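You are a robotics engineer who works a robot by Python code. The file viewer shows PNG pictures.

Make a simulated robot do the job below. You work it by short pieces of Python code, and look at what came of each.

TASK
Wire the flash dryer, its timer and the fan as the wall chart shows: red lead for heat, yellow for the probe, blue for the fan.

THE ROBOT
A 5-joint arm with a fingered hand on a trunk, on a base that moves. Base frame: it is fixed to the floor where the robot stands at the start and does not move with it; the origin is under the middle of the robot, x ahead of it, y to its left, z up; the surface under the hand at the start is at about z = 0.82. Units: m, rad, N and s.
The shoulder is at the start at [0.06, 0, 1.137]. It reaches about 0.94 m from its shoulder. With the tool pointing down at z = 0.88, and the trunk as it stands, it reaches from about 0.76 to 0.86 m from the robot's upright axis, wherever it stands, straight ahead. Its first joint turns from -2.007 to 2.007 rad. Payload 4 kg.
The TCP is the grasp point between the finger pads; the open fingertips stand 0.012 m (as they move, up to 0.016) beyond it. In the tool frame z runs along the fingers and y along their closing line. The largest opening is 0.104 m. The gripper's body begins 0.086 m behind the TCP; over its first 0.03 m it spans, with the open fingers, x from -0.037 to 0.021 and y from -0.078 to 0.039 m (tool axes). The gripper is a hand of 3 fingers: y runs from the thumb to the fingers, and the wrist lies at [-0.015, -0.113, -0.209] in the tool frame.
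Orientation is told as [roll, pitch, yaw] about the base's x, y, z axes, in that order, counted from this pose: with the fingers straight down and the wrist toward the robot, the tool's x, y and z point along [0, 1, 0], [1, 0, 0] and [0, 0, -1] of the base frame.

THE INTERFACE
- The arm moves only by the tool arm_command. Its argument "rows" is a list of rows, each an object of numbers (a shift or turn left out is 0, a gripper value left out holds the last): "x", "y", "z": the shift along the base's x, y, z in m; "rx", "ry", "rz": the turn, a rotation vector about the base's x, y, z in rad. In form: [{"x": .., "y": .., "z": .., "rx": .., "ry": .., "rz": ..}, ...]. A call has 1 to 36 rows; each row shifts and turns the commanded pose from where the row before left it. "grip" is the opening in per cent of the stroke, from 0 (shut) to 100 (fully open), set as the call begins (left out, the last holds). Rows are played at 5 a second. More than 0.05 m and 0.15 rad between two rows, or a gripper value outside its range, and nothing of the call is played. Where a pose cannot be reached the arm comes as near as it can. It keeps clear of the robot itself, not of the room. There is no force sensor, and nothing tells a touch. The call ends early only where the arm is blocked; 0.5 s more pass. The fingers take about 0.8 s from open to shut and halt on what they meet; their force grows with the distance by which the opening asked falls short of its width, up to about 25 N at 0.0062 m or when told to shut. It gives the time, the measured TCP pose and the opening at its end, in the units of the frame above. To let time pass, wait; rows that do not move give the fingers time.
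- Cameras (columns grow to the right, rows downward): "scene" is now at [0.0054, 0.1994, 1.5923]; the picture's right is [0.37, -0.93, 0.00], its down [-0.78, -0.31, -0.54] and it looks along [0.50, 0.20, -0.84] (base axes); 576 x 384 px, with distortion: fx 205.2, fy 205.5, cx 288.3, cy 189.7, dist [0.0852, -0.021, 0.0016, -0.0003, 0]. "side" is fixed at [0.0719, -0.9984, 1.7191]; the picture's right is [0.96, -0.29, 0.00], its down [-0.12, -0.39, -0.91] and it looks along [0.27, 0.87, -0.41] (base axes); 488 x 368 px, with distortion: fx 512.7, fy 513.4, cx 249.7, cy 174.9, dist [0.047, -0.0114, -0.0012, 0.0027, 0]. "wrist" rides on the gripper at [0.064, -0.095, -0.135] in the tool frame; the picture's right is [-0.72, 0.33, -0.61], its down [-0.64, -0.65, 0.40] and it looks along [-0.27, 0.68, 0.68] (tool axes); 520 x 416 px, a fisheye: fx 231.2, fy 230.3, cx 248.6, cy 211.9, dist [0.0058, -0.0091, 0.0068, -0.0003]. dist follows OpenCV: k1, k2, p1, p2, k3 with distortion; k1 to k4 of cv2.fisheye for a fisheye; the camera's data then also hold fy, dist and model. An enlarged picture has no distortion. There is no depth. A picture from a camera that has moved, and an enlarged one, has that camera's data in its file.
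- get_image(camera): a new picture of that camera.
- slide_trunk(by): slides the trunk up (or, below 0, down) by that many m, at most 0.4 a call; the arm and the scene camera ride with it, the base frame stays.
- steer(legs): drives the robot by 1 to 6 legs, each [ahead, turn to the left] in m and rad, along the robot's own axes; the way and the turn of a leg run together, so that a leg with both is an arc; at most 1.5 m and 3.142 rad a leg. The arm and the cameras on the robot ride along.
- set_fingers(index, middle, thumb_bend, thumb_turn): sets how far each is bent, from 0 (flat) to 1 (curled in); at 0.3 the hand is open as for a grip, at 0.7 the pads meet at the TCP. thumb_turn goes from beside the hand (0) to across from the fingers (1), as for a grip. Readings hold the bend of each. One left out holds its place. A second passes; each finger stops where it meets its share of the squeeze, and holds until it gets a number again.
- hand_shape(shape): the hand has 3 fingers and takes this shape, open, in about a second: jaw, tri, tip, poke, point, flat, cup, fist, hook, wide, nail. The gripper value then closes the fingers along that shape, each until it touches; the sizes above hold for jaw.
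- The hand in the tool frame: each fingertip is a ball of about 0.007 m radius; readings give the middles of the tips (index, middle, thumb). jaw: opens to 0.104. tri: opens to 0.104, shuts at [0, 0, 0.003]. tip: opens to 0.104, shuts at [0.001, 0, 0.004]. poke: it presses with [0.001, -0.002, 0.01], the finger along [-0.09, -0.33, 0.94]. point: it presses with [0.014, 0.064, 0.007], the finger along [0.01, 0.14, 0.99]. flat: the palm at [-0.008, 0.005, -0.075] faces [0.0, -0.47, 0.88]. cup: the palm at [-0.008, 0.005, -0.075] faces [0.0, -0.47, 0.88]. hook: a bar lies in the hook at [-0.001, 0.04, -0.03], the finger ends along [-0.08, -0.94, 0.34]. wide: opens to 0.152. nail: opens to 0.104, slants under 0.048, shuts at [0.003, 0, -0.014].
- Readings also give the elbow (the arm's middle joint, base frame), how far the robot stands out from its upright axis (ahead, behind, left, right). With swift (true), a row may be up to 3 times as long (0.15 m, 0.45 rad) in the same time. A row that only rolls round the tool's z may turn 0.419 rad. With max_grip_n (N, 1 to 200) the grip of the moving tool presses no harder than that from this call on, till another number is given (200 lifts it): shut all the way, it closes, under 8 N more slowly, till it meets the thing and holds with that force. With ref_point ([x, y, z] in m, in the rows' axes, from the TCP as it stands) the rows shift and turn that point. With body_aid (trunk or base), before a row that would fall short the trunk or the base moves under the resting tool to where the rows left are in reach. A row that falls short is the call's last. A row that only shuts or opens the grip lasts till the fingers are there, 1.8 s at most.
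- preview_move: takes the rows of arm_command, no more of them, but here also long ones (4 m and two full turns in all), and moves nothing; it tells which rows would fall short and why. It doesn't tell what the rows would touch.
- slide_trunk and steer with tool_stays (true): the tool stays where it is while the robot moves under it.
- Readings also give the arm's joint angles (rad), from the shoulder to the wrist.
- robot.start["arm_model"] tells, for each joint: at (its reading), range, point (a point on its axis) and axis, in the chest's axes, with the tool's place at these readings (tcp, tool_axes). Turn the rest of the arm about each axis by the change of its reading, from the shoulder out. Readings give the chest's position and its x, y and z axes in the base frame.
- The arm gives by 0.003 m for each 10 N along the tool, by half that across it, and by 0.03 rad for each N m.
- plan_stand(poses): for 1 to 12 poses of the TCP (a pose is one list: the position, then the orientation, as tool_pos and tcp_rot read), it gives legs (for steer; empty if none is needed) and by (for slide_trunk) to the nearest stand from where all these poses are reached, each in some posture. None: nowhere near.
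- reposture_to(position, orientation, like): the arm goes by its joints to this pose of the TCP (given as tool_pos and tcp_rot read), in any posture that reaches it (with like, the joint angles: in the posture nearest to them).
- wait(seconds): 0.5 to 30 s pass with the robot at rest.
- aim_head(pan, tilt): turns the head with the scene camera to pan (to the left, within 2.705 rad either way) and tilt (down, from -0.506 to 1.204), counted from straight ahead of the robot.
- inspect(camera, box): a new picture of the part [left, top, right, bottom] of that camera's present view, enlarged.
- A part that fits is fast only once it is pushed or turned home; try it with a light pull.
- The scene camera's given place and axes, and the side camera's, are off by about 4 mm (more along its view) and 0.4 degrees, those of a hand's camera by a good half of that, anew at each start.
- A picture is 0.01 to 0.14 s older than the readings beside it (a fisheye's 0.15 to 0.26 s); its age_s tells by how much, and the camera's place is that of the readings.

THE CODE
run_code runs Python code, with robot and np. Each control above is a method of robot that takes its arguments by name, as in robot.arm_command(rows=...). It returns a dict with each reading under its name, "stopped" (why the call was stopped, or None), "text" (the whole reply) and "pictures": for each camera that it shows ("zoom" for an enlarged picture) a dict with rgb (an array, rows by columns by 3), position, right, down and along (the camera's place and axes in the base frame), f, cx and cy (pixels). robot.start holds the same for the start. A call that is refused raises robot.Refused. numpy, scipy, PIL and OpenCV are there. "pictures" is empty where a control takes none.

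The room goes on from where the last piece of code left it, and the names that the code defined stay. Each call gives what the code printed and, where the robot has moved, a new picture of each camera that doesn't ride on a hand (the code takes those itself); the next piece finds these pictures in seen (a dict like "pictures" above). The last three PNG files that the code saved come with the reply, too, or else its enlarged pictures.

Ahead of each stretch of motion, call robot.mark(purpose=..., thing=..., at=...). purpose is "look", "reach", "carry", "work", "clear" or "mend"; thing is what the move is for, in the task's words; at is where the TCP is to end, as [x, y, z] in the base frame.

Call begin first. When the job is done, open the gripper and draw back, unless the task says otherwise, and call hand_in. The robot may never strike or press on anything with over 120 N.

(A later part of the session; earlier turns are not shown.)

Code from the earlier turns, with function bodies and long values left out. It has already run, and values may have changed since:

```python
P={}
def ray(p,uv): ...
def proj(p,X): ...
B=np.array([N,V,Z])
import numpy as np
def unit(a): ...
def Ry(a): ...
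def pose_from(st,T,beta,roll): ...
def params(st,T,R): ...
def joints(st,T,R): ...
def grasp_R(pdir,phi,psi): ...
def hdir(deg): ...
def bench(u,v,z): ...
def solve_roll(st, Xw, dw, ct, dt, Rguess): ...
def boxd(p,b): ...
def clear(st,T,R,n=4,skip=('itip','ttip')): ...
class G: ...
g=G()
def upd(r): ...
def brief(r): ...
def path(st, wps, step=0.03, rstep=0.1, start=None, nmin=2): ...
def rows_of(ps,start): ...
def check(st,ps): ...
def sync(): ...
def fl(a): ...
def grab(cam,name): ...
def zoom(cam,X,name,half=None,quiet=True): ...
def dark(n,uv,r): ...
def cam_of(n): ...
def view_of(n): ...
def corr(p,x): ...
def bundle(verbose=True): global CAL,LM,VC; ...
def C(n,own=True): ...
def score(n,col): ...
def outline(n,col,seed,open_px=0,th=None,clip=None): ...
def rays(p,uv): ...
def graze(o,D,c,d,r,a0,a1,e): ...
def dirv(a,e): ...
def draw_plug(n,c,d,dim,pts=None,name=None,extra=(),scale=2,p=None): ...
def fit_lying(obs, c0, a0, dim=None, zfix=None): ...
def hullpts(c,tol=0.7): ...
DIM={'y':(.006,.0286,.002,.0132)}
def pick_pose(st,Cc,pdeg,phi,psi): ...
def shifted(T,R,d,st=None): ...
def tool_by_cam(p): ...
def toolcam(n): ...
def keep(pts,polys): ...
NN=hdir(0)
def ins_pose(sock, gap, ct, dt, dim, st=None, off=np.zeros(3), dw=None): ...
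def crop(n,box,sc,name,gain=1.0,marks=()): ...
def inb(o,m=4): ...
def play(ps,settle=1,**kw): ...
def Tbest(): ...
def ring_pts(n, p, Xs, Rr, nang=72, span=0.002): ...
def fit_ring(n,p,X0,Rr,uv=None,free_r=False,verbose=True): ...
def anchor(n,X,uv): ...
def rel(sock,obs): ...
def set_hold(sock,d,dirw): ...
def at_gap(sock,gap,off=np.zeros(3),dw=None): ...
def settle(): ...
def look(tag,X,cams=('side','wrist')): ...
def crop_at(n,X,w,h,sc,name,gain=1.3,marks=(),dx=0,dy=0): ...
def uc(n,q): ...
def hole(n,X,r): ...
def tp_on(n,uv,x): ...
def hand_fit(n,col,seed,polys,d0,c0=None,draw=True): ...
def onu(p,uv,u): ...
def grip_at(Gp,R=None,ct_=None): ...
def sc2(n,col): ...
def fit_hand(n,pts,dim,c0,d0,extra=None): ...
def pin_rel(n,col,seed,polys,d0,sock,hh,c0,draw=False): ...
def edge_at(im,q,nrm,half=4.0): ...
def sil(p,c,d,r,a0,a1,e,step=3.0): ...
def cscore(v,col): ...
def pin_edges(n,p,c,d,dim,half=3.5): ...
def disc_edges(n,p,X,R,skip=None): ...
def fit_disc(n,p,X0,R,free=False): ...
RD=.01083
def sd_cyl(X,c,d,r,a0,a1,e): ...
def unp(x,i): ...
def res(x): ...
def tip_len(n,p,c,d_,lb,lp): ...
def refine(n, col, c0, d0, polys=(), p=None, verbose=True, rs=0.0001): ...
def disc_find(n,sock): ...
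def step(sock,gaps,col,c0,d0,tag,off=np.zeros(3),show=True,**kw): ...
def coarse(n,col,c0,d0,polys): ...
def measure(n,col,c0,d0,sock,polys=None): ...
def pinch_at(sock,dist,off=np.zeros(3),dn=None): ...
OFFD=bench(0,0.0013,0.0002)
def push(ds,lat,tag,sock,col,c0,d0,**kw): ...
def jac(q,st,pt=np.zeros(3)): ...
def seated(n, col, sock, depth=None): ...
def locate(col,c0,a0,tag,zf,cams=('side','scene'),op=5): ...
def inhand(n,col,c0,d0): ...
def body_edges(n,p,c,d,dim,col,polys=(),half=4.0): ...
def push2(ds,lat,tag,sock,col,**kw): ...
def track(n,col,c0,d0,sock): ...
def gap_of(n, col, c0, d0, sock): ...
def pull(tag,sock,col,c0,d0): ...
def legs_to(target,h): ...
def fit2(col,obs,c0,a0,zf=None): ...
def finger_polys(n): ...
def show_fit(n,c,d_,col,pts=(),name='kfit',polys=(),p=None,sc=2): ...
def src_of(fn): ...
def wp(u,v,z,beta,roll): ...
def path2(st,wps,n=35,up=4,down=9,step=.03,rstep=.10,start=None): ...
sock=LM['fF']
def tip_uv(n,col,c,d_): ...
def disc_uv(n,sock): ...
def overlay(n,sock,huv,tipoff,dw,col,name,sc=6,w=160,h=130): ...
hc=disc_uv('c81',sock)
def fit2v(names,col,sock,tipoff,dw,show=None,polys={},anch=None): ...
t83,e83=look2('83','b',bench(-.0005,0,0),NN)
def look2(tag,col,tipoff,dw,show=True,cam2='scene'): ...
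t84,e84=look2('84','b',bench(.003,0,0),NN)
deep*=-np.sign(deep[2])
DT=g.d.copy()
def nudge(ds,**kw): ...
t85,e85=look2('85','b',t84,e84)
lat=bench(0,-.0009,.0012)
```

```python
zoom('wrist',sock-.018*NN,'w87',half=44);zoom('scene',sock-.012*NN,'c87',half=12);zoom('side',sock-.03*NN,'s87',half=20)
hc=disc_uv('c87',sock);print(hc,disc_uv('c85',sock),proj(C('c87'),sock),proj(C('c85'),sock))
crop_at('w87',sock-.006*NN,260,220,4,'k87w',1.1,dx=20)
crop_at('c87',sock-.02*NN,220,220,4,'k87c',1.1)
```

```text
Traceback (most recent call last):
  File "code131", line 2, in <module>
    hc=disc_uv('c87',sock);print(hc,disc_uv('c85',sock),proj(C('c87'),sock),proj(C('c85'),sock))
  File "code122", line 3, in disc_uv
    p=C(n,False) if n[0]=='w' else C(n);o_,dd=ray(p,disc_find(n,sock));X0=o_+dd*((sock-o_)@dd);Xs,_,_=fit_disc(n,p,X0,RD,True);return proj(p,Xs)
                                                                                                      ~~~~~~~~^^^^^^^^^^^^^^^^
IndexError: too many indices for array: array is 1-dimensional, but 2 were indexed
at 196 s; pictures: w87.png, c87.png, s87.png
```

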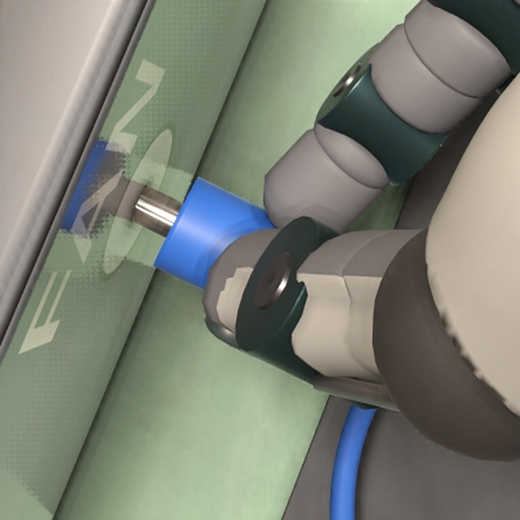

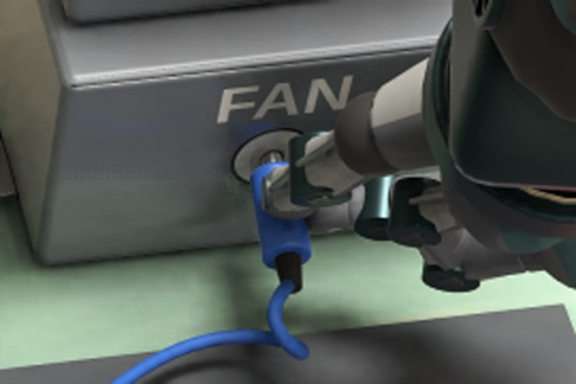

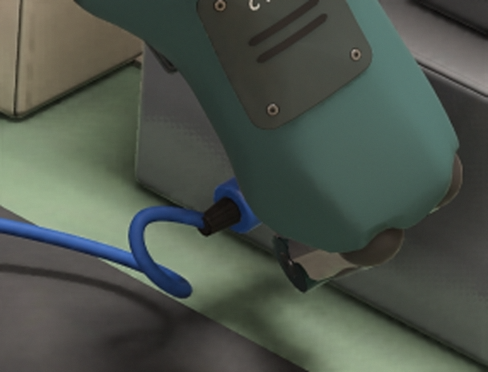

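```python
HC={'fF':disc_uv('c85',sock)-proj(C('c85'),sock)};print(HC,disc_uv('c84',sock)-proj(C('c84'),sock),disc_uv('c81',sock)-proj(C('c81'),sock))
hc=proj(C('c87'),sock)+HC['fF']
thumb=[[(268,165),(290,160),(290,130),(350,125),(350,215),(300,218),(280,218),(264,200)]]
t87,e87=fit2v(['w87','c87'],'b',sock,bench(.0017,0,0),bench(1,-.12,.14),'k87c',polys={'c87':thumb},anch={'c87':hc})
crop_at('w87',sock-.006*NN,260,220,4,'k87w',1.1,dx=20)
n='w87';Tq,Rq=tool_by_cam(P[n]);p=C(n,False);o_,dd=ray(p,disc_find(n,sock));X0=o_+dd*((sock-o_)@dd);Xs,_,_=fit_disc(n,p,X0,RD)
t=np.array(g.r['fingertips']);cw=Xs+t87-e87*(.01393+.0086)
print('TCP-hole',B@(Tq-Xs),'tips-hole',[B@(Tq+Rq@x-Xs) for x in (t[0],t[2])],'centre',B@(cw-Xs),'to axis',[np.linalg.norm(np.cross(Tq+Rq@x-cw,e87)) for x in (t[0],t[2])])
```

```text
{'fF': array([0.2022, 0.6623])} [0.2904 0.6392] [0.2777 0.544 ]
two views: tip-hole mm [ 2.51 -0.1   0.94] front-panel [-5.91  0.63 -0.61] dir [ 0.9798 -0.0848  0.1813] r 6.86 {'w87': 74, 'c87': 58}
k87w crop origin 64 93 scale 4
TCP-hole [-0.0242 -0.0044  0.0042] tips-hole [array([-0.0211, -0.0072, -0.0005]), array([-0.0199,  0.0021,  0.0079])] centre [-0.0196  0.0018 -0.0031] to axis [np.float64(0.009553661825056145), np.float64(0.010936913452843824)]
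at 196 s; pictures: k87c.png, k87w.png
```

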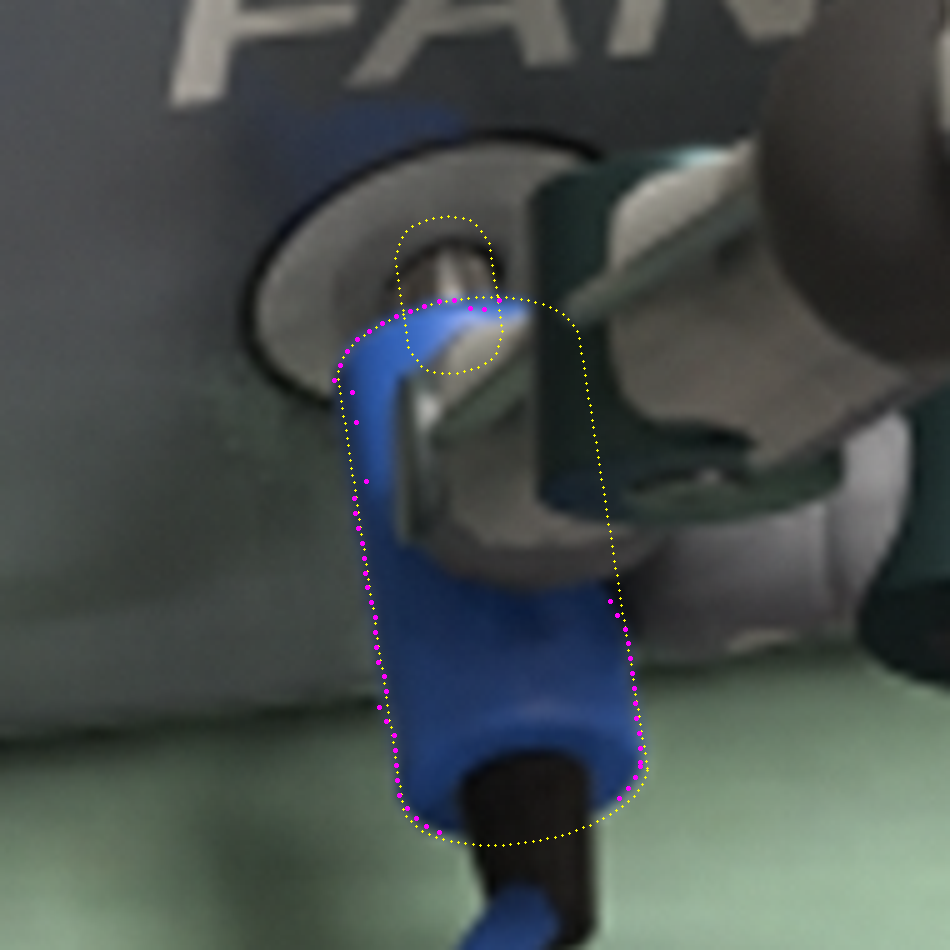

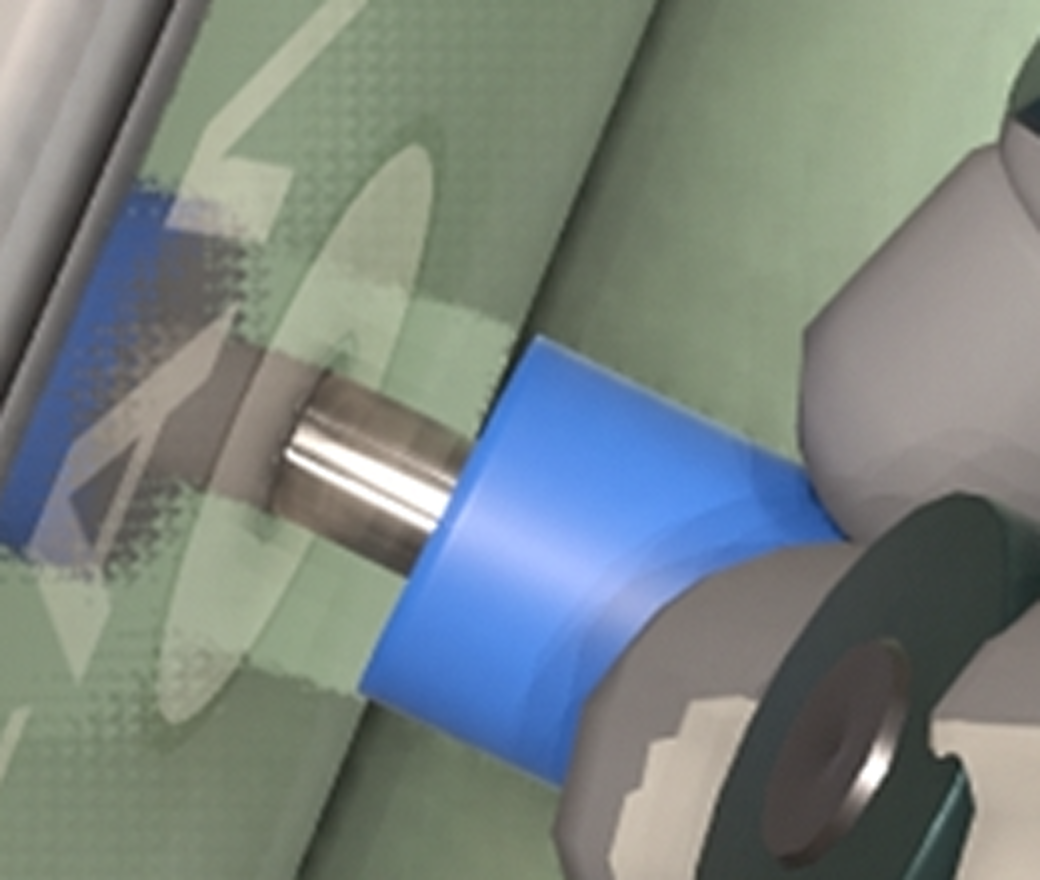

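```python
mT=np.array([.001,-.001,.004])
pin_now=Tq+Rq@mT-Xs;print(B@pin_now)
Tb,Rb=Tbest();print(B@(Tb-g.Tc))
# unloaded offset between the commanded pinch point and the hole as the hand camera sees it
tgt=sock+OFFD+bench(-.0405,.0008,-.0025)
print(B@(g.Tc+g.Rc@mT-sock))
DT=unit([.866,0,.5])
Tn,Rn=solve_roll(g.st,tgt,NN,mT,DT,g.Rc);print(B@Tn,clear(g.st,Tn,Rn,3))
upd(robot.arm_command(rows=[dict(x=0.,y=0.,z=0.)],grip=21))
Tm_,Rm_=solve_roll(g.st,sock+OFFD+bench(-.030,-.001,.0005),NN,mT,DT,g.Rc)
ps=path(g.st,[(Tm_,Rm_),(Tn,Rn)],step=.008);play(ps,settle=0);settle()
zoom('wrist',sock-.022*NN,'w88',half=46);zoom('scene',sock-.012*NN,'c88',half=12);zoom('side',sock-.03*NN,'s88',half=20)
```

```text
[-0.0214 -0.0019  0.0024]
[-0.001   0.0001  0.0018]
[-0.0215 -0.0018  0.0012]
[ 0.7522 -0.0759  0.8604] [(0.0281, 'iDIP', 'table'), (0.0299, 'mPIP', 'table'), (0.0359, 'iPIP', 'table')]
t 198.7 stopped None | tcp(bench) [ 0.7507 -0.0745  0.8604] w 0.0222 tips [[-0.0003, 0.0187, 0.0042], [-0.0089, -0.0039, -0.0471], [-0.0002, -0.0196, 0.0033]] bend [0.61, 0.93, 0.61, 1.0] q [-0.031, 0.75, 0.0, 1.881, 0.0, 0.091, 1.662] chestz 1.1373
  off the aim: pos [-0.0015  0.0014 -0.    ] rot [-0.0013  0.0021  0.0064]
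at 199 s; pictures: scene, side, w88.png, c88.png, s88.png
```

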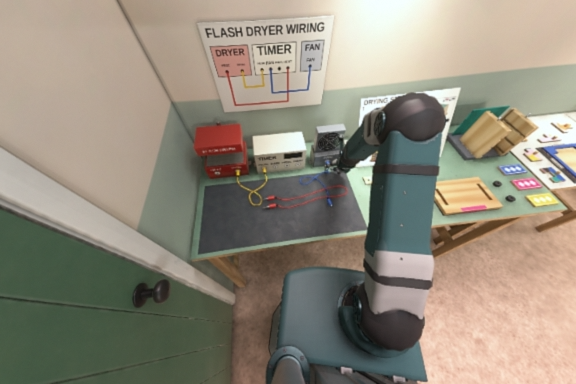

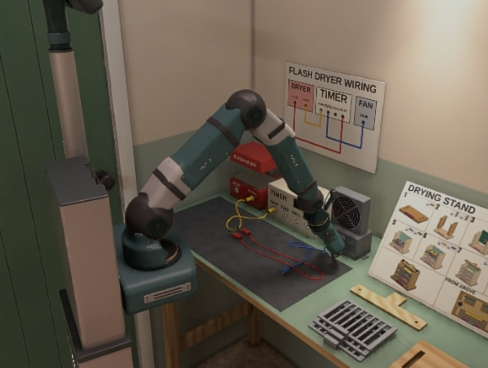

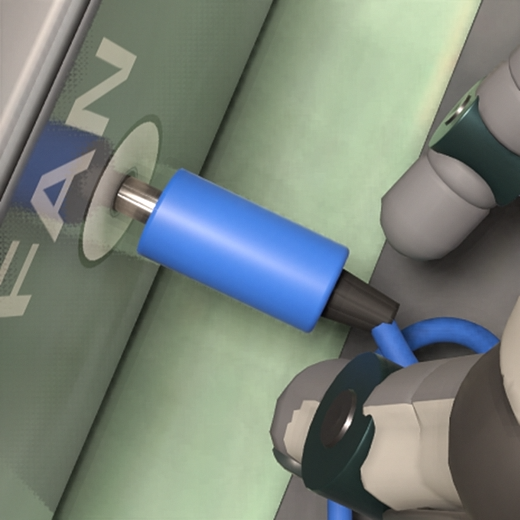

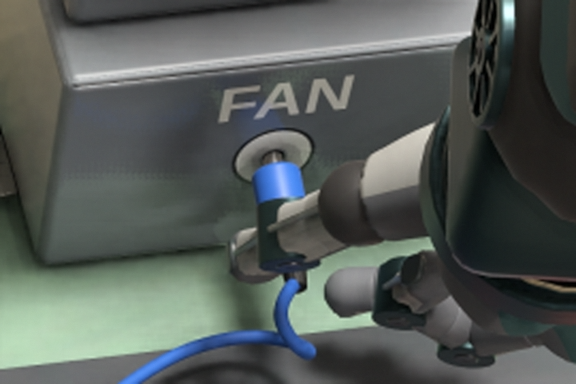

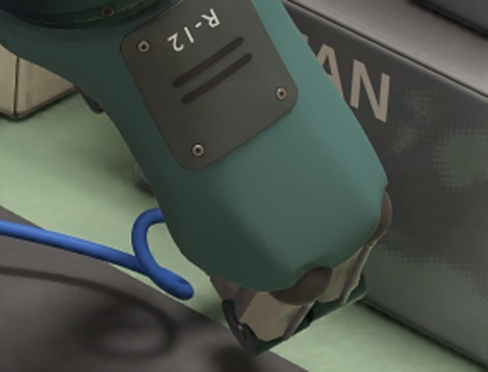

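```python
def neckrep(n,col,t_,e_):
    Tq,Rq=tool_by_cam(P[n]);p=C(n,False);o_,dd=ray(p,disc_find(n,sock));X0=o_+dd*((sock-o_)@dd);Xs,_,_=fit_disc(n,p,X0,RD)
    t=np.array(g.r['fingertips']);rear=t_-e_*(DIM[col][1]+DIM[col][3]);pin=Tq+Rq@mT-Xs
    print('pinch-hole',(B@pin*1000).round(2),'rear face',(B@rear*1000).round(2),'neck',(B@(rear-e_*.006)*1000).round(2),'commanded pinch',(B@(g.Tc+g.Rc@mT-sock)*1000).round(2));return pin,rear
t88,e88=fit2v(['w88','c88'],'b',sock,bench(.002,0,0),bench(1,-.05,.12),'k88c',anch={'c88':proj(C('c88'),sock)+HC['fF']})
pin88,rear88=neckrep('w88','b',t88,e88)
```

```text
two views: tip-hole mm [ 2.42 -0.05  0.16] front-panel [-6.07  0.53 -1.06] dir [ 0.9877 -0.0672  0.1412] r 6.81 {'w88': 170, 'c88': 29}
pinch-hole [-39.68   3.06  -2.4 ] rear face [-33.59   2.4   -4.99] neck [-39.51   2.81  -5.84] commanded pinch [-40.5   2.1  -2.3]
at 199 s; pictures: k88c.png
```

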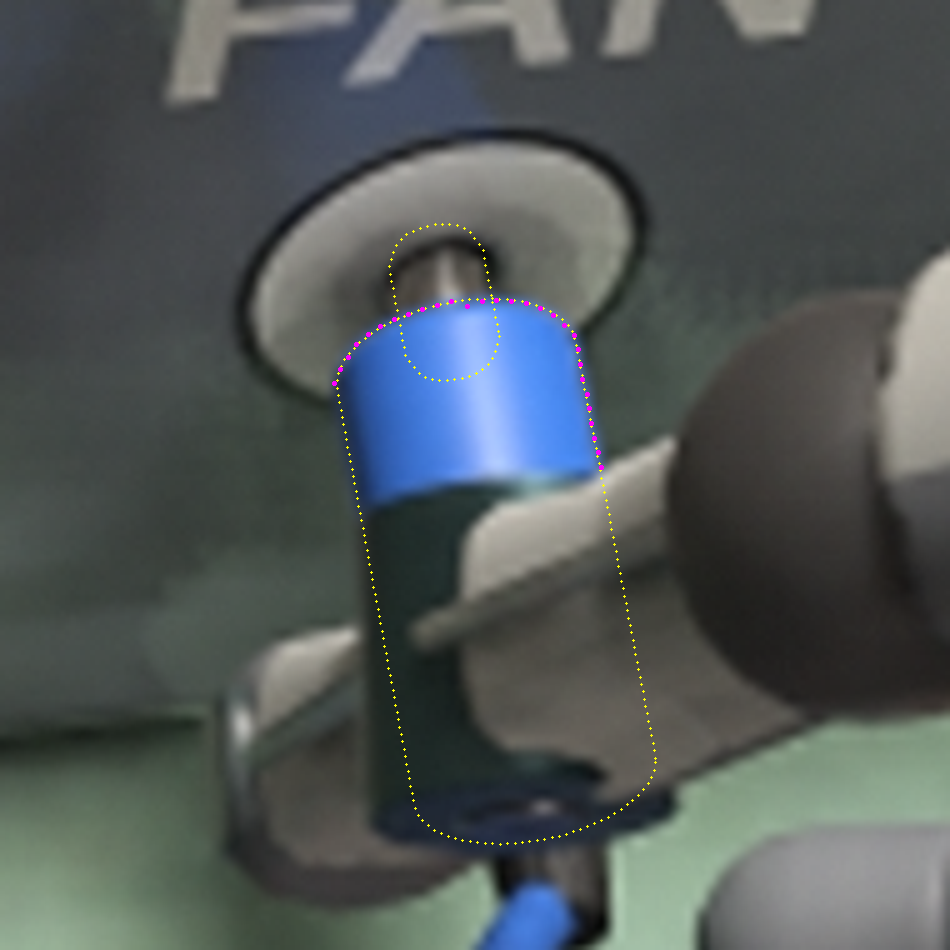

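```python
nudge([bench(0,.0003,-.0025),bench(-.0002,.0005,-.0048)])
r_=upd(robot.arm_command(rows=[dict(x=0.,y=0.,z=0.)],grip=0,max_grip_n=7));print(g.r['fingertips'],g.r['gripper_width'])
nudge([bench(0,-.001,.002),bench(0,-.002,.004),bench(.0003,-.0029,.006)])
zoom('wrist',sock-.022*NN,'w89',half=46);zoom('scene',sock-.012*NN,'c89',half=12);print(g.r['fingertips'],g.r['gripper_width'])
t89,e89=fit2v(['w89','c89'],'b',sock,bench(.0025,0,0),bench(1,-.01,.03),'k89c',anch={'c89':proj(C('c89'),sock)+HC['fF']})
pin89,rear89=neckrep('w89','b',t89,e89)
```

```text
t 199.8 stopped None | tcp(bench) [ 0.7513 -0.0744  0.8573] w 0.0222 tips [[-0.0003, 0.0187, 0.0042], [-0.0089, -0.0039, -0.0471], [-0.0002, -0.0196, 0.0033]] bend [0.61, 0.93, 0.61, 1.0] q [-0.031, 0.759, 0.0, 1.88, 0.0, 0.086, 1.663] chestz 1.1373
  off the aim: pos [-0.0007  0.001   0.0017] rot [-0.0007  0.0038  0.0045]
[[0.0018, 0.0083, 0.0052], [-0.0089, -0.0039, -0.0471], [-0.0005, -0.01, 0.0041]] 0.0002
t 202.8 stopped None | tcp(bench) [ 0.7509 -0.077   0.8638] w 0.0002 tips [[0.0018, 0.0083, 0.0052], [-0.0089, -0.0038, -0.0577], [-0.0014, -0.0088, 0.0041]] bend [0.65, 1.0, 0.7, 1.0] q [-0.026, 0.747, 0.0, 1.88, 0.0, 0.101, 1.658] chestz 1.1373
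  off the aim: pos [-0.0014  0.0013  0.0021] rot [0.0015 0.007  0.0048]
[[0.0018, 0.0083, 0.0052], [-0.0087, -0.0022, -0.0586], [-0.0014, -0.0088, 0.0041]] 0.0002
two views: tip-hole mm [ 2.23 -0.03  0.23] front-panel [-6.36 -0.04 -0.19] dir [0.9988 0.0016 0.0487] r 6.78 {'w89': 163, 'c89': 37}
pinch-hole [-40.19   0.26  -0.32] rear face [-34.18  -0.09  -1.54] neck [-40.18  -0.1   -1.84] commanded pinch [-40.4  -0.3  -1.1]
at 203 s; pictures: scene, side, w89.png, c89.png, k89c.png
```

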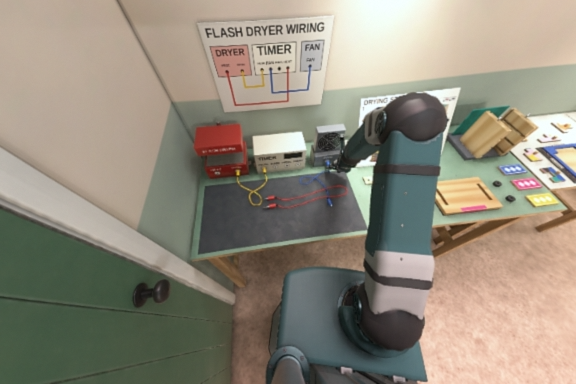

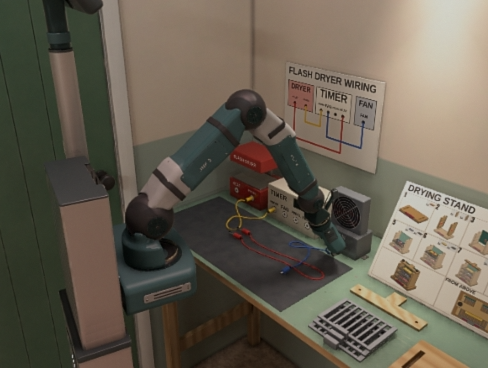

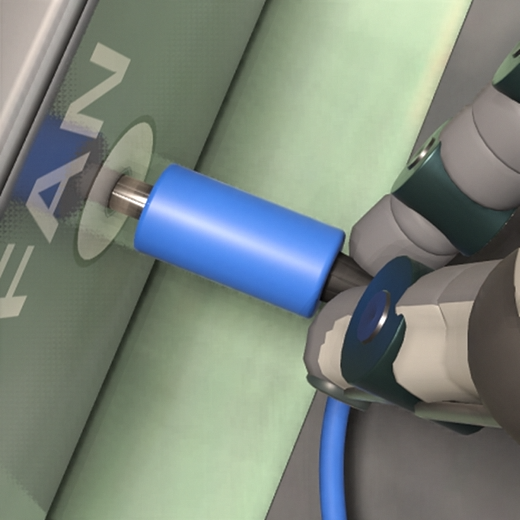

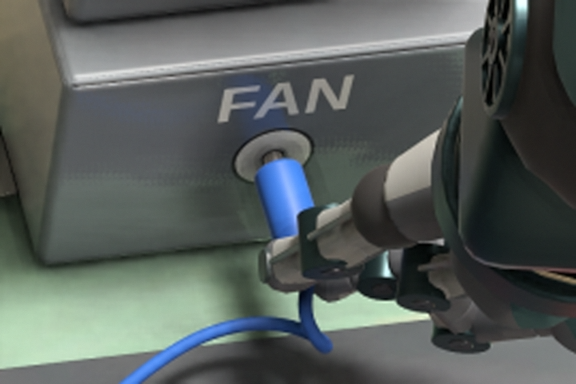

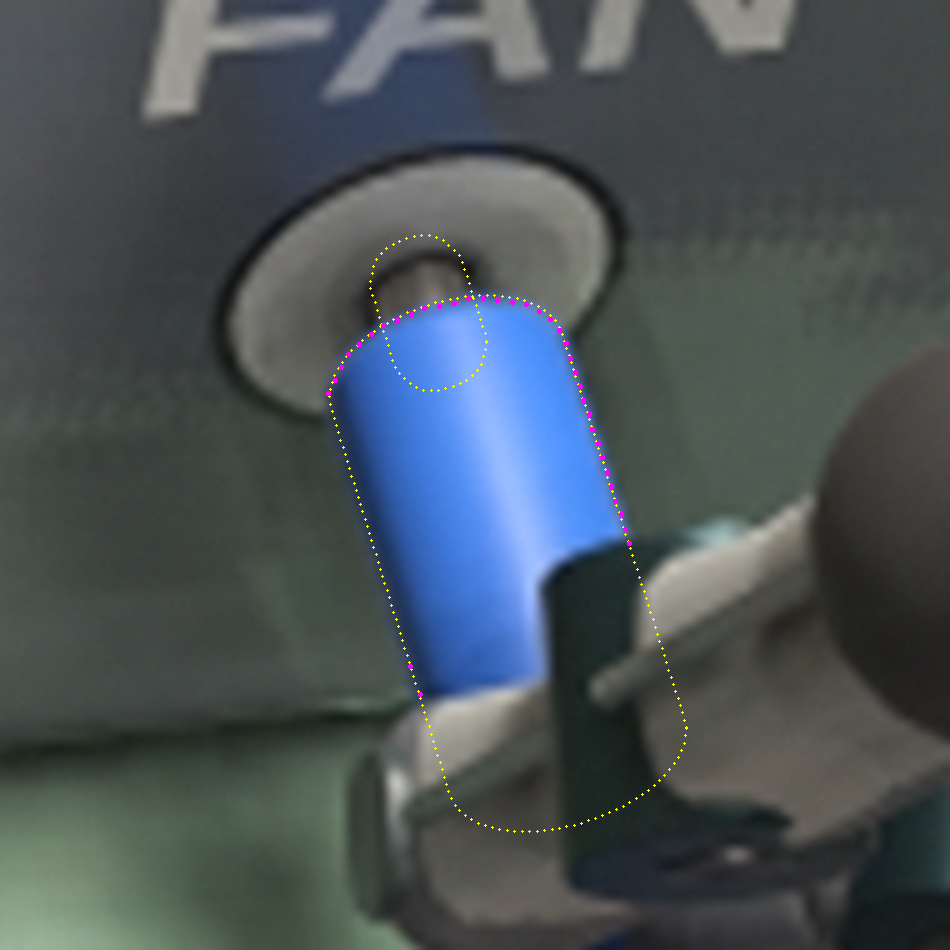

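```python
nudge([bench(.001,0,.0012),bench(.003,0,.002),bench(.005,0,.002),bench(.007,0,.002)],grip=0,max_grip_n=10)
def look3(tag,col,t0,e0,key):
    zoom('wrist',sock-.02*NN,'w'+tag,half=46);zoom('scene',sock-.012*NN,'c'+tag,half=12);Tb,Rb=Tbest();g.off=Tb-g.Tc
    print(g.r['fingertips'],g.r['gripper_width'],'arm off',(B@g.off*1000).round(1))
    t_,e_=fit2v(['w'+tag,'c'+tag],col,sock,t0,e0,'k'+tag+'c',anch={'c'+tag:proj(C('c'+tag),sock)+HC[key]})
    neckrep('w'+tag,col,t_,e_);return t_,e_
zoom('wrist',sock-.02*NN,'w90',half=46)
for dep in (.004,):
    try: t90,e90=look3('90','b',bench(.005,0,0),NN,'fF')
    except Exception as e: print(e)
```

```text
t 204.5 stopped None | tcp(bench) [ 0.7544 -0.0777  0.8633] w 0.0002 tips [[0.0009, 0.0076, 0.0055], [-0.009, -0.0027, -0.0591], [-0.0029, -0.0076, 0.0041]] bend [0.66, 1.0, 0.7, 1.0] q [-0.028, 0.754, 0.0, 1.857, 0.0, 0.12, 1.66] chestz 1.1373
  off the aim: pos [-0.0048  0.0006 -0.0003] rot [0.0012 0.0103 0.0042]
[[0.0009, 0.0076, 0.0055], [-0.009, -0.0027, -0.0591], [-0.0028, -0.0087, 0.0031]] 0.0002 arm off [-3.2  0.6 -0.1]
two views: tip-hole mm [3.87 0.04 0.2 ] front-panel [-4.72 -0.1  -0.26] dir [0.9984 0.0154 0.0537] r 6.83 {'w90': 150, 'c90': 36}
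pinch-hole [-35.35  -0.82   0.4 ] rear face [-32.53  -0.53  -1.76] neck [-38.53  -0.62  -2.08] commanded pinch [-33.4  -0.3   0.9]
at 205 s; pictures: scene, side, w90.png, c90.png, k90c.png
```

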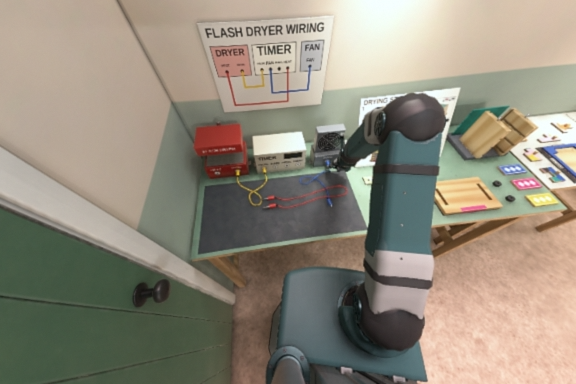

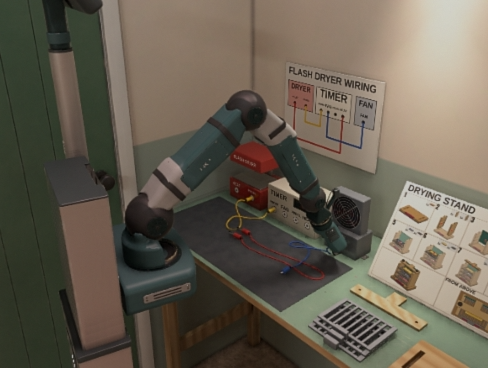

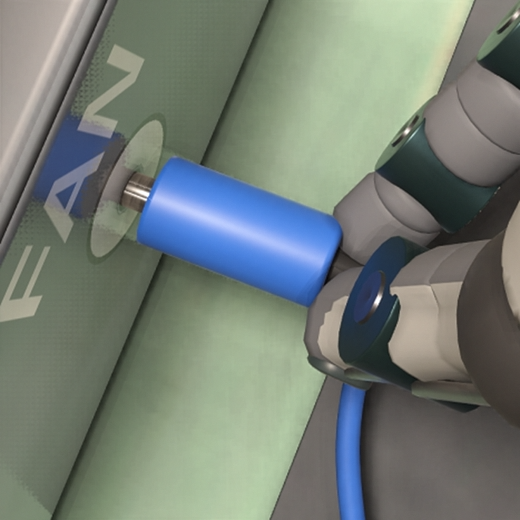

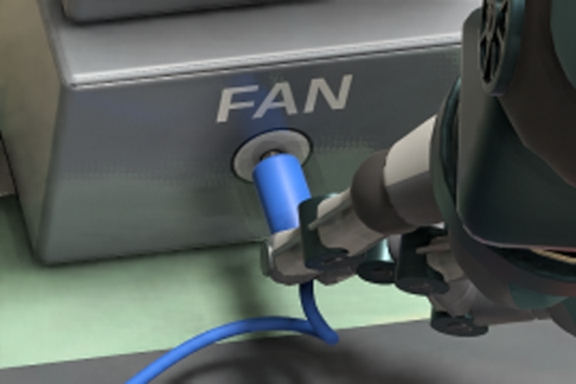

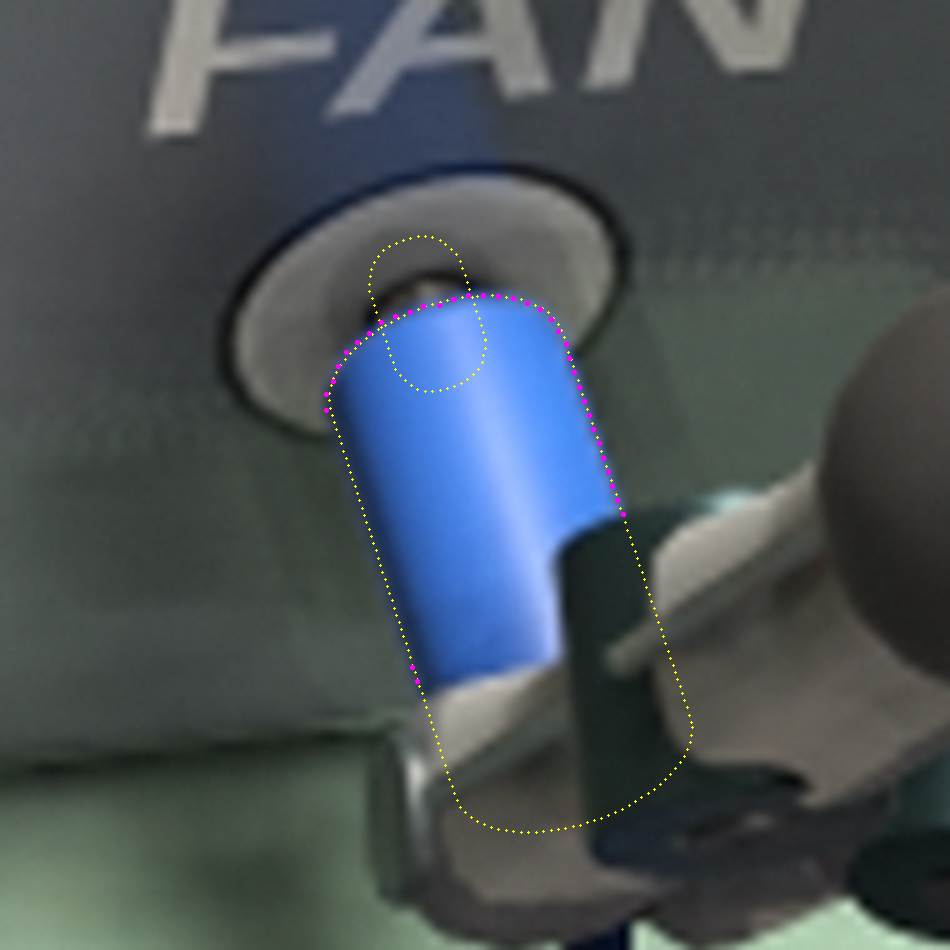

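```python
nudge([bench(.0015,.0002,.0005),bench(.003,.0004,.001),bench(.0045,.0005,.0014),bench(.006,.0006,.0018)])
t91,e91=look3('91','b',bench(.007,0,0),bench(1,0,.03),'fF')
crop_at('w91',sock-.012*NN,330,260,3,'k91w',1.1,dx=20)
```

```text
t 206.3 stopped None | tcp(bench) [ 0.7601 -0.0781  0.8666] w 0.0002 tips [[0.0009, 0.0076, 0.0055], [-0.0093, -0.0031, -0.0537], [-0.0011, -0.0077, 0.0034]] bend [0.67, 0.97, 0.7, 1.0] q [-0.031, 0.757, 0.0, 1.841, 0.0, 0.131, 1.663] chestz 1.1373
  off the aim: pos [-0.0052 -0.0004  0.0012] rot [-0.0003  0.0078  0.0024]
[[0.0009, 0.0076, 0.0055], [-0.0093, -0.0031, -0.0537], [-0.0011, -0.0077, 0.0034]] 0.0002 arm off [-4.5  0.6  0.9]
two views: tip-hole mm [ 8.17 -0.02  0.24] front-panel [-0.42  0.13 -0.07] dir [ 0.9992 -0.0169  0.0359] r 6.85 {'w91': 129, 'c91': 35}
pinch-hole [-30.2    0.13   3.03] rear face [-28.26   0.6   -1.07] neck [-34.25   0.7   -1.28] commanded pinch [-27.4   0.3   2.7]
k91w crop origin 57 84 scale 3
at 207 s; pictures: scene, side, c91.png, k91c.png, k91w.png
```

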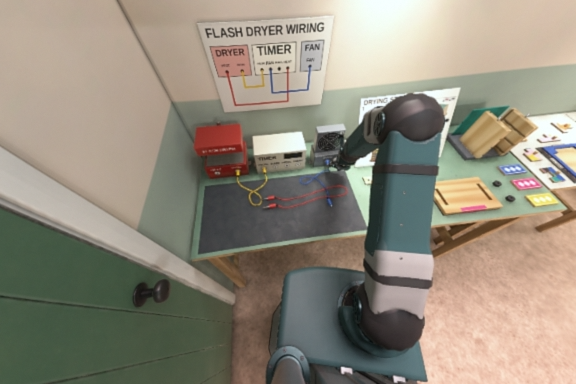

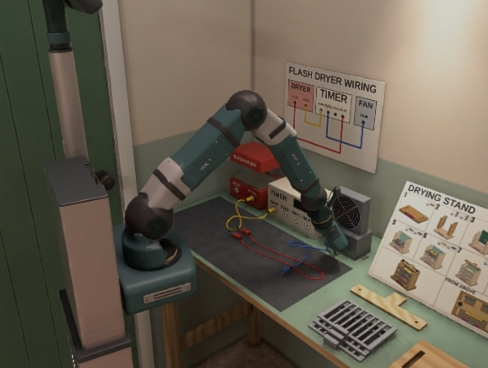

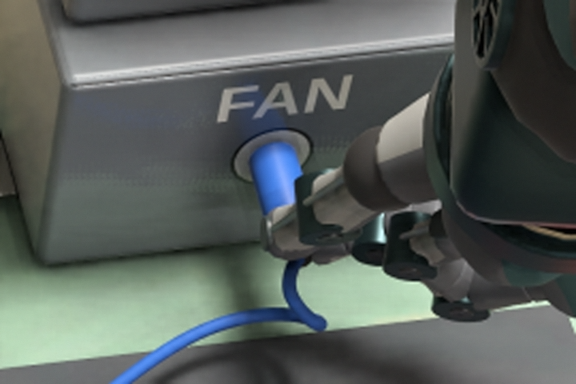

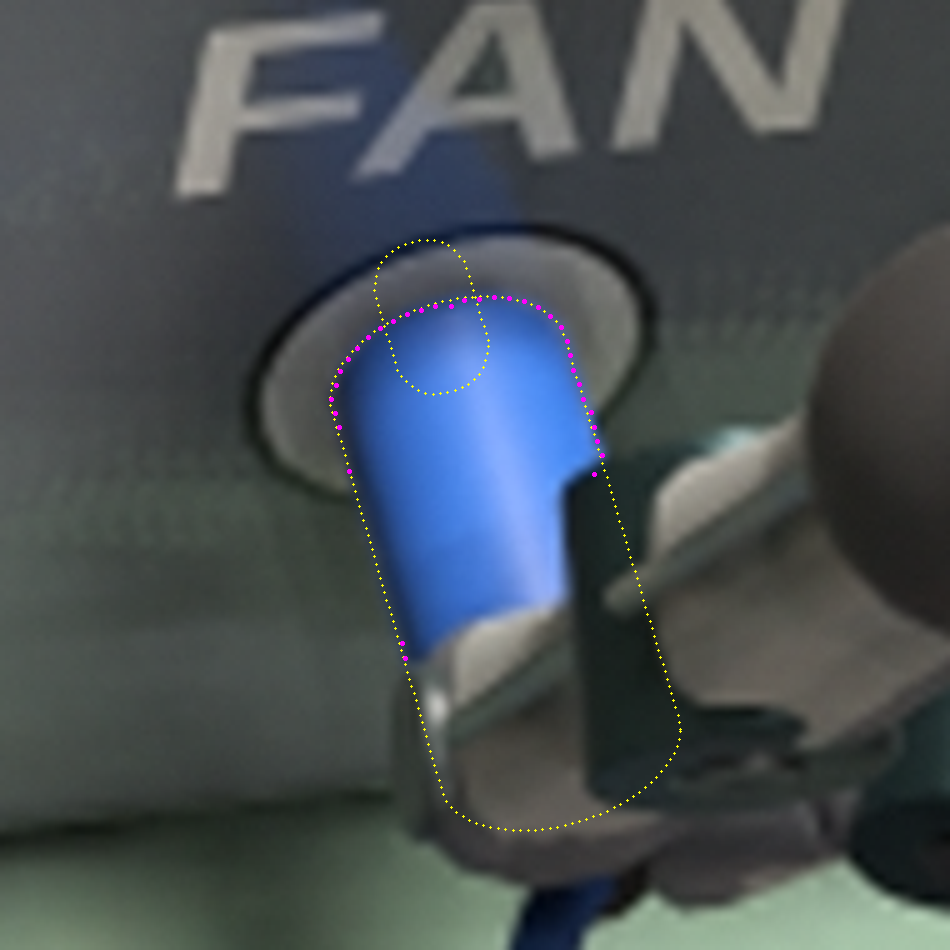

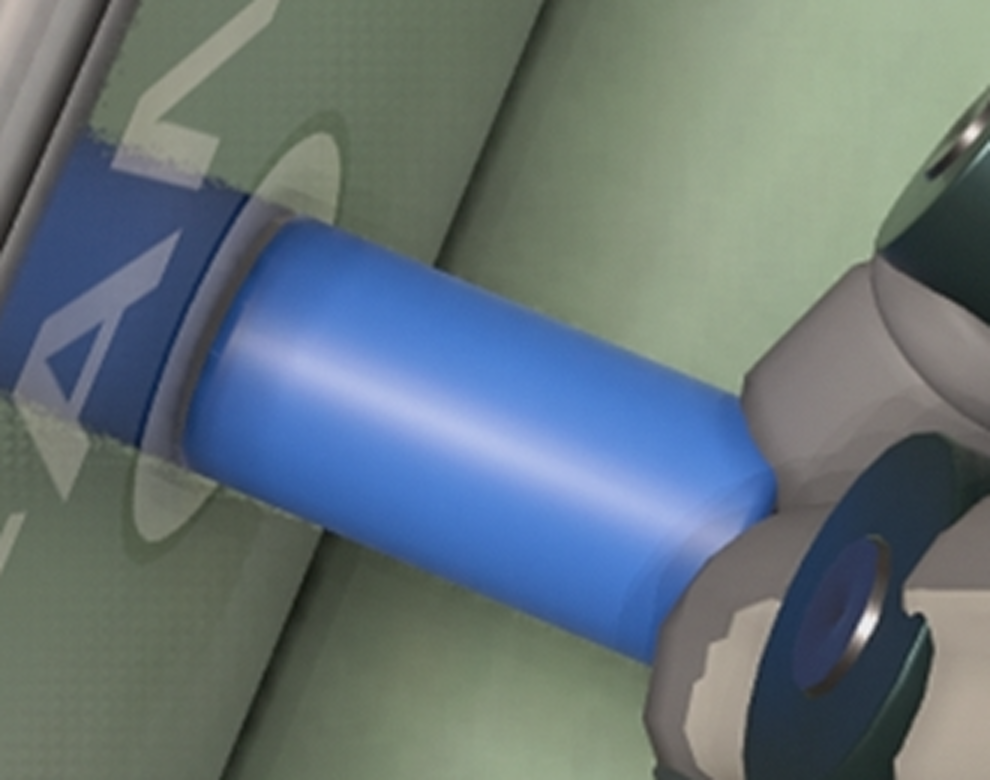

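```python
nudge([bench(.001,.0001,-.0008),bench(.002,.0002,-.0014)])
t92,e92=look3('92','b',t91,e91,'fF')
crop_at('w92',sock-.012*NN,330,260,3,'k92w',1.1,dx=20)
```

```text
t 207.2 stopped None | tcp(bench) [ 0.7606 -0.0779  0.8662] w 0.0002 tips [[0.0009, 0.0076, 0.0055], [-0.0093, -0.0031, -0.0537], [-0.0011, -0.0077, 0.0034]] bend [0.67, 0.97, 0.7, 1.0] q [-0.031, 0.759, 0.0, 1.838, 0.0, 0.131, 1.663] chestz 1.1374
  off the aim: pos [-0.0067 -0.0004  0.0022] rot [0.0003 0.0062 0.0033]
[[0.0009, 0.0076, 0.0055], [-0.0093, -0.0031, -0.0537], [-0.0011, -0.0077, 0.0034]] 0.0002 arm off [-5.1  0.6  1.6]
two views: tip-hole mm [8.34 0.01 0.11] front-panel [-0.25  0.15 -0.33] dir [ 0.9986 -0.016   0.0511] r 6.83 {'w92': 128, 'c92': 32}
pinch-hole [-29.9    0.01   2.51] rear face [-28.07   0.6   -1.76] neck [-34.06   0.69  -2.06] commanded pinch [-25.4   0.5   1.3]
k92w crop origin 60 82 scale 3
at 208 s; pictures: scene, side, c92.png, k92c.png, k92w.png
```

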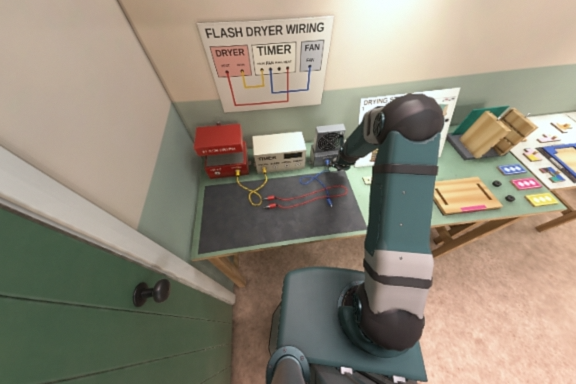

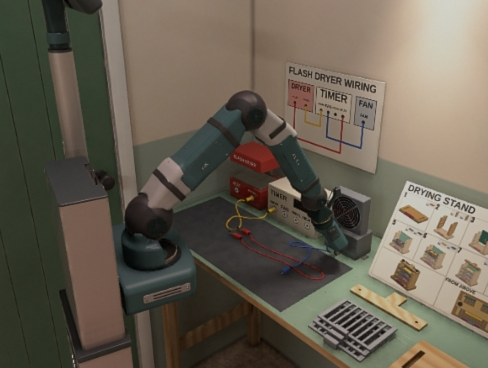

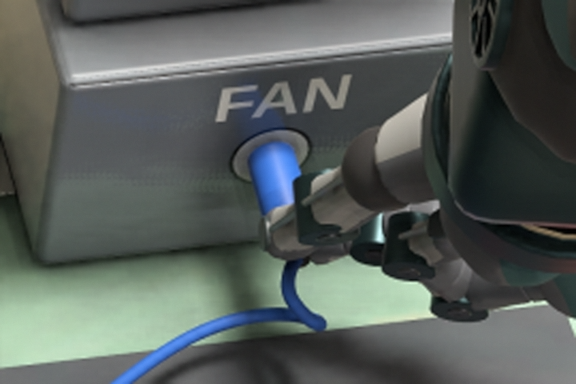

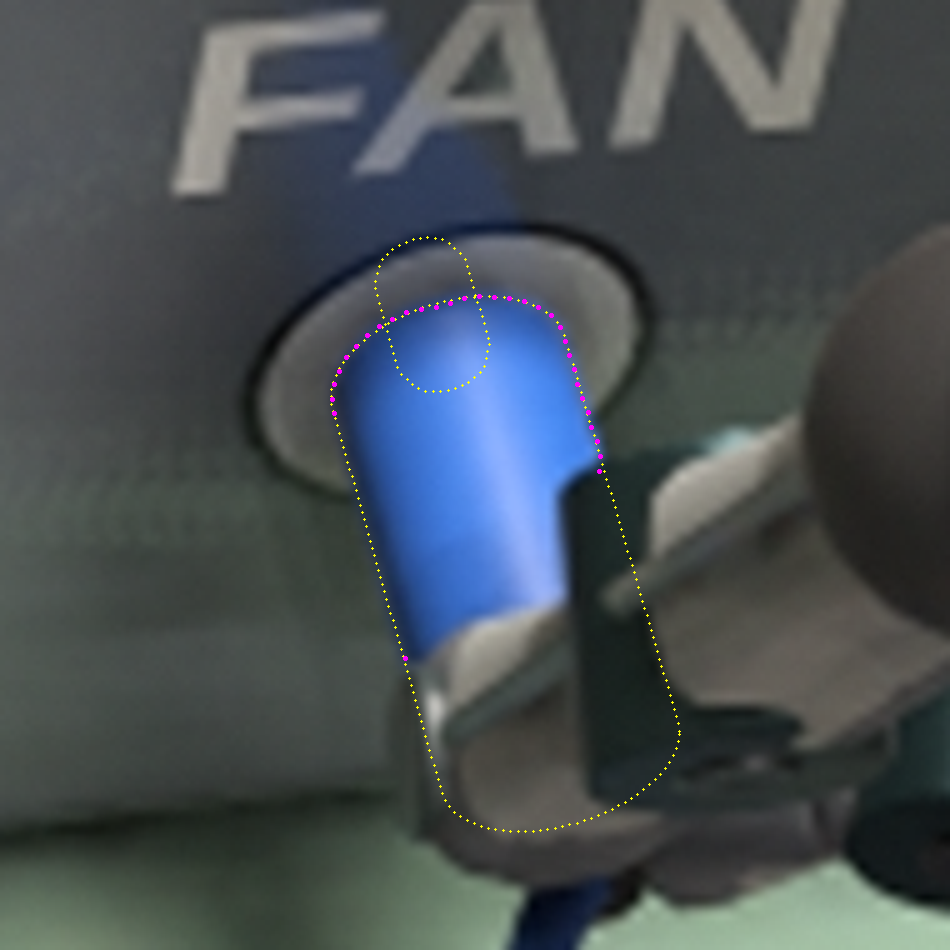

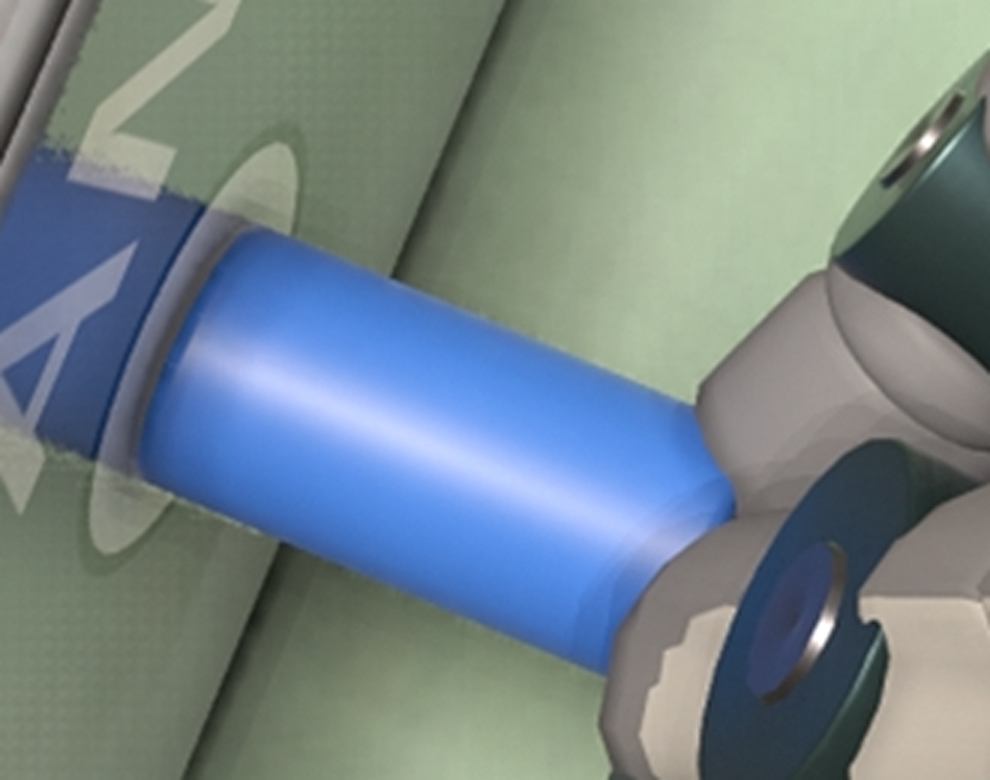

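```python
nudge([bench(-.003,-.0003,-.0004),bench(-.006,-.0006,-.001),bench(-.008,-.0007,-.0013),bench(-.0095,-.0007,-.0013),bench(-.011,-.0007,-.0013)],grip=0,max_grip_n=7)
t93,e93=look3('93','b',t91,bench(1,0,.02),'fF')
crop_at('w93',sock-.012*NN,330,260,3,'k93w',1.1,dx=20)
```

```text
t 209.0 stopped None | tcp(bench) [ 0.7581 -0.0773  0.8657] w 0.0002 tips [[0.002, 0.0028, 0.0035], [-0.0088, -0.003, -0.0546], [0.0011, -0.0044, 0.0032]] bend [0.7, 0.98, 0.7, 1.0] q [-0.028, 0.75, 0.0, 1.864, 0.0, 0.105, 1.662] chestz 1.1379
  off the aim: pos [0.0018 0.0009 0.0029] rot [-0.0004  0.0005  0.0032]
[[0.0021, 0.0024, 0.0041], [-0.0094, -0.0031, -0.056], [0.0011, -0.0044, 0.0032]] 0.0002 arm off [1.4 0.5 2.3]
two views: tip-hole mm [ 7.89 -0.08  0.2 ] front-panel [-0.66  0.34 -0.56] dir [ 0.9949 -0.0488  0.0888] r 6.83 {'w93': 149, 'c93': 40}
pinch-hole [-34.67  -0.22   1.09] rear face [-28.38   1.69  -3.04] neck [-34.35   1.99  -3.57] commanded pinch [-36.4  -0.2   0. ]
k93w crop origin 62 82 scale 3
at 210 s; pictures: scene, side, c93.png, k93c.png, k93w.png
```

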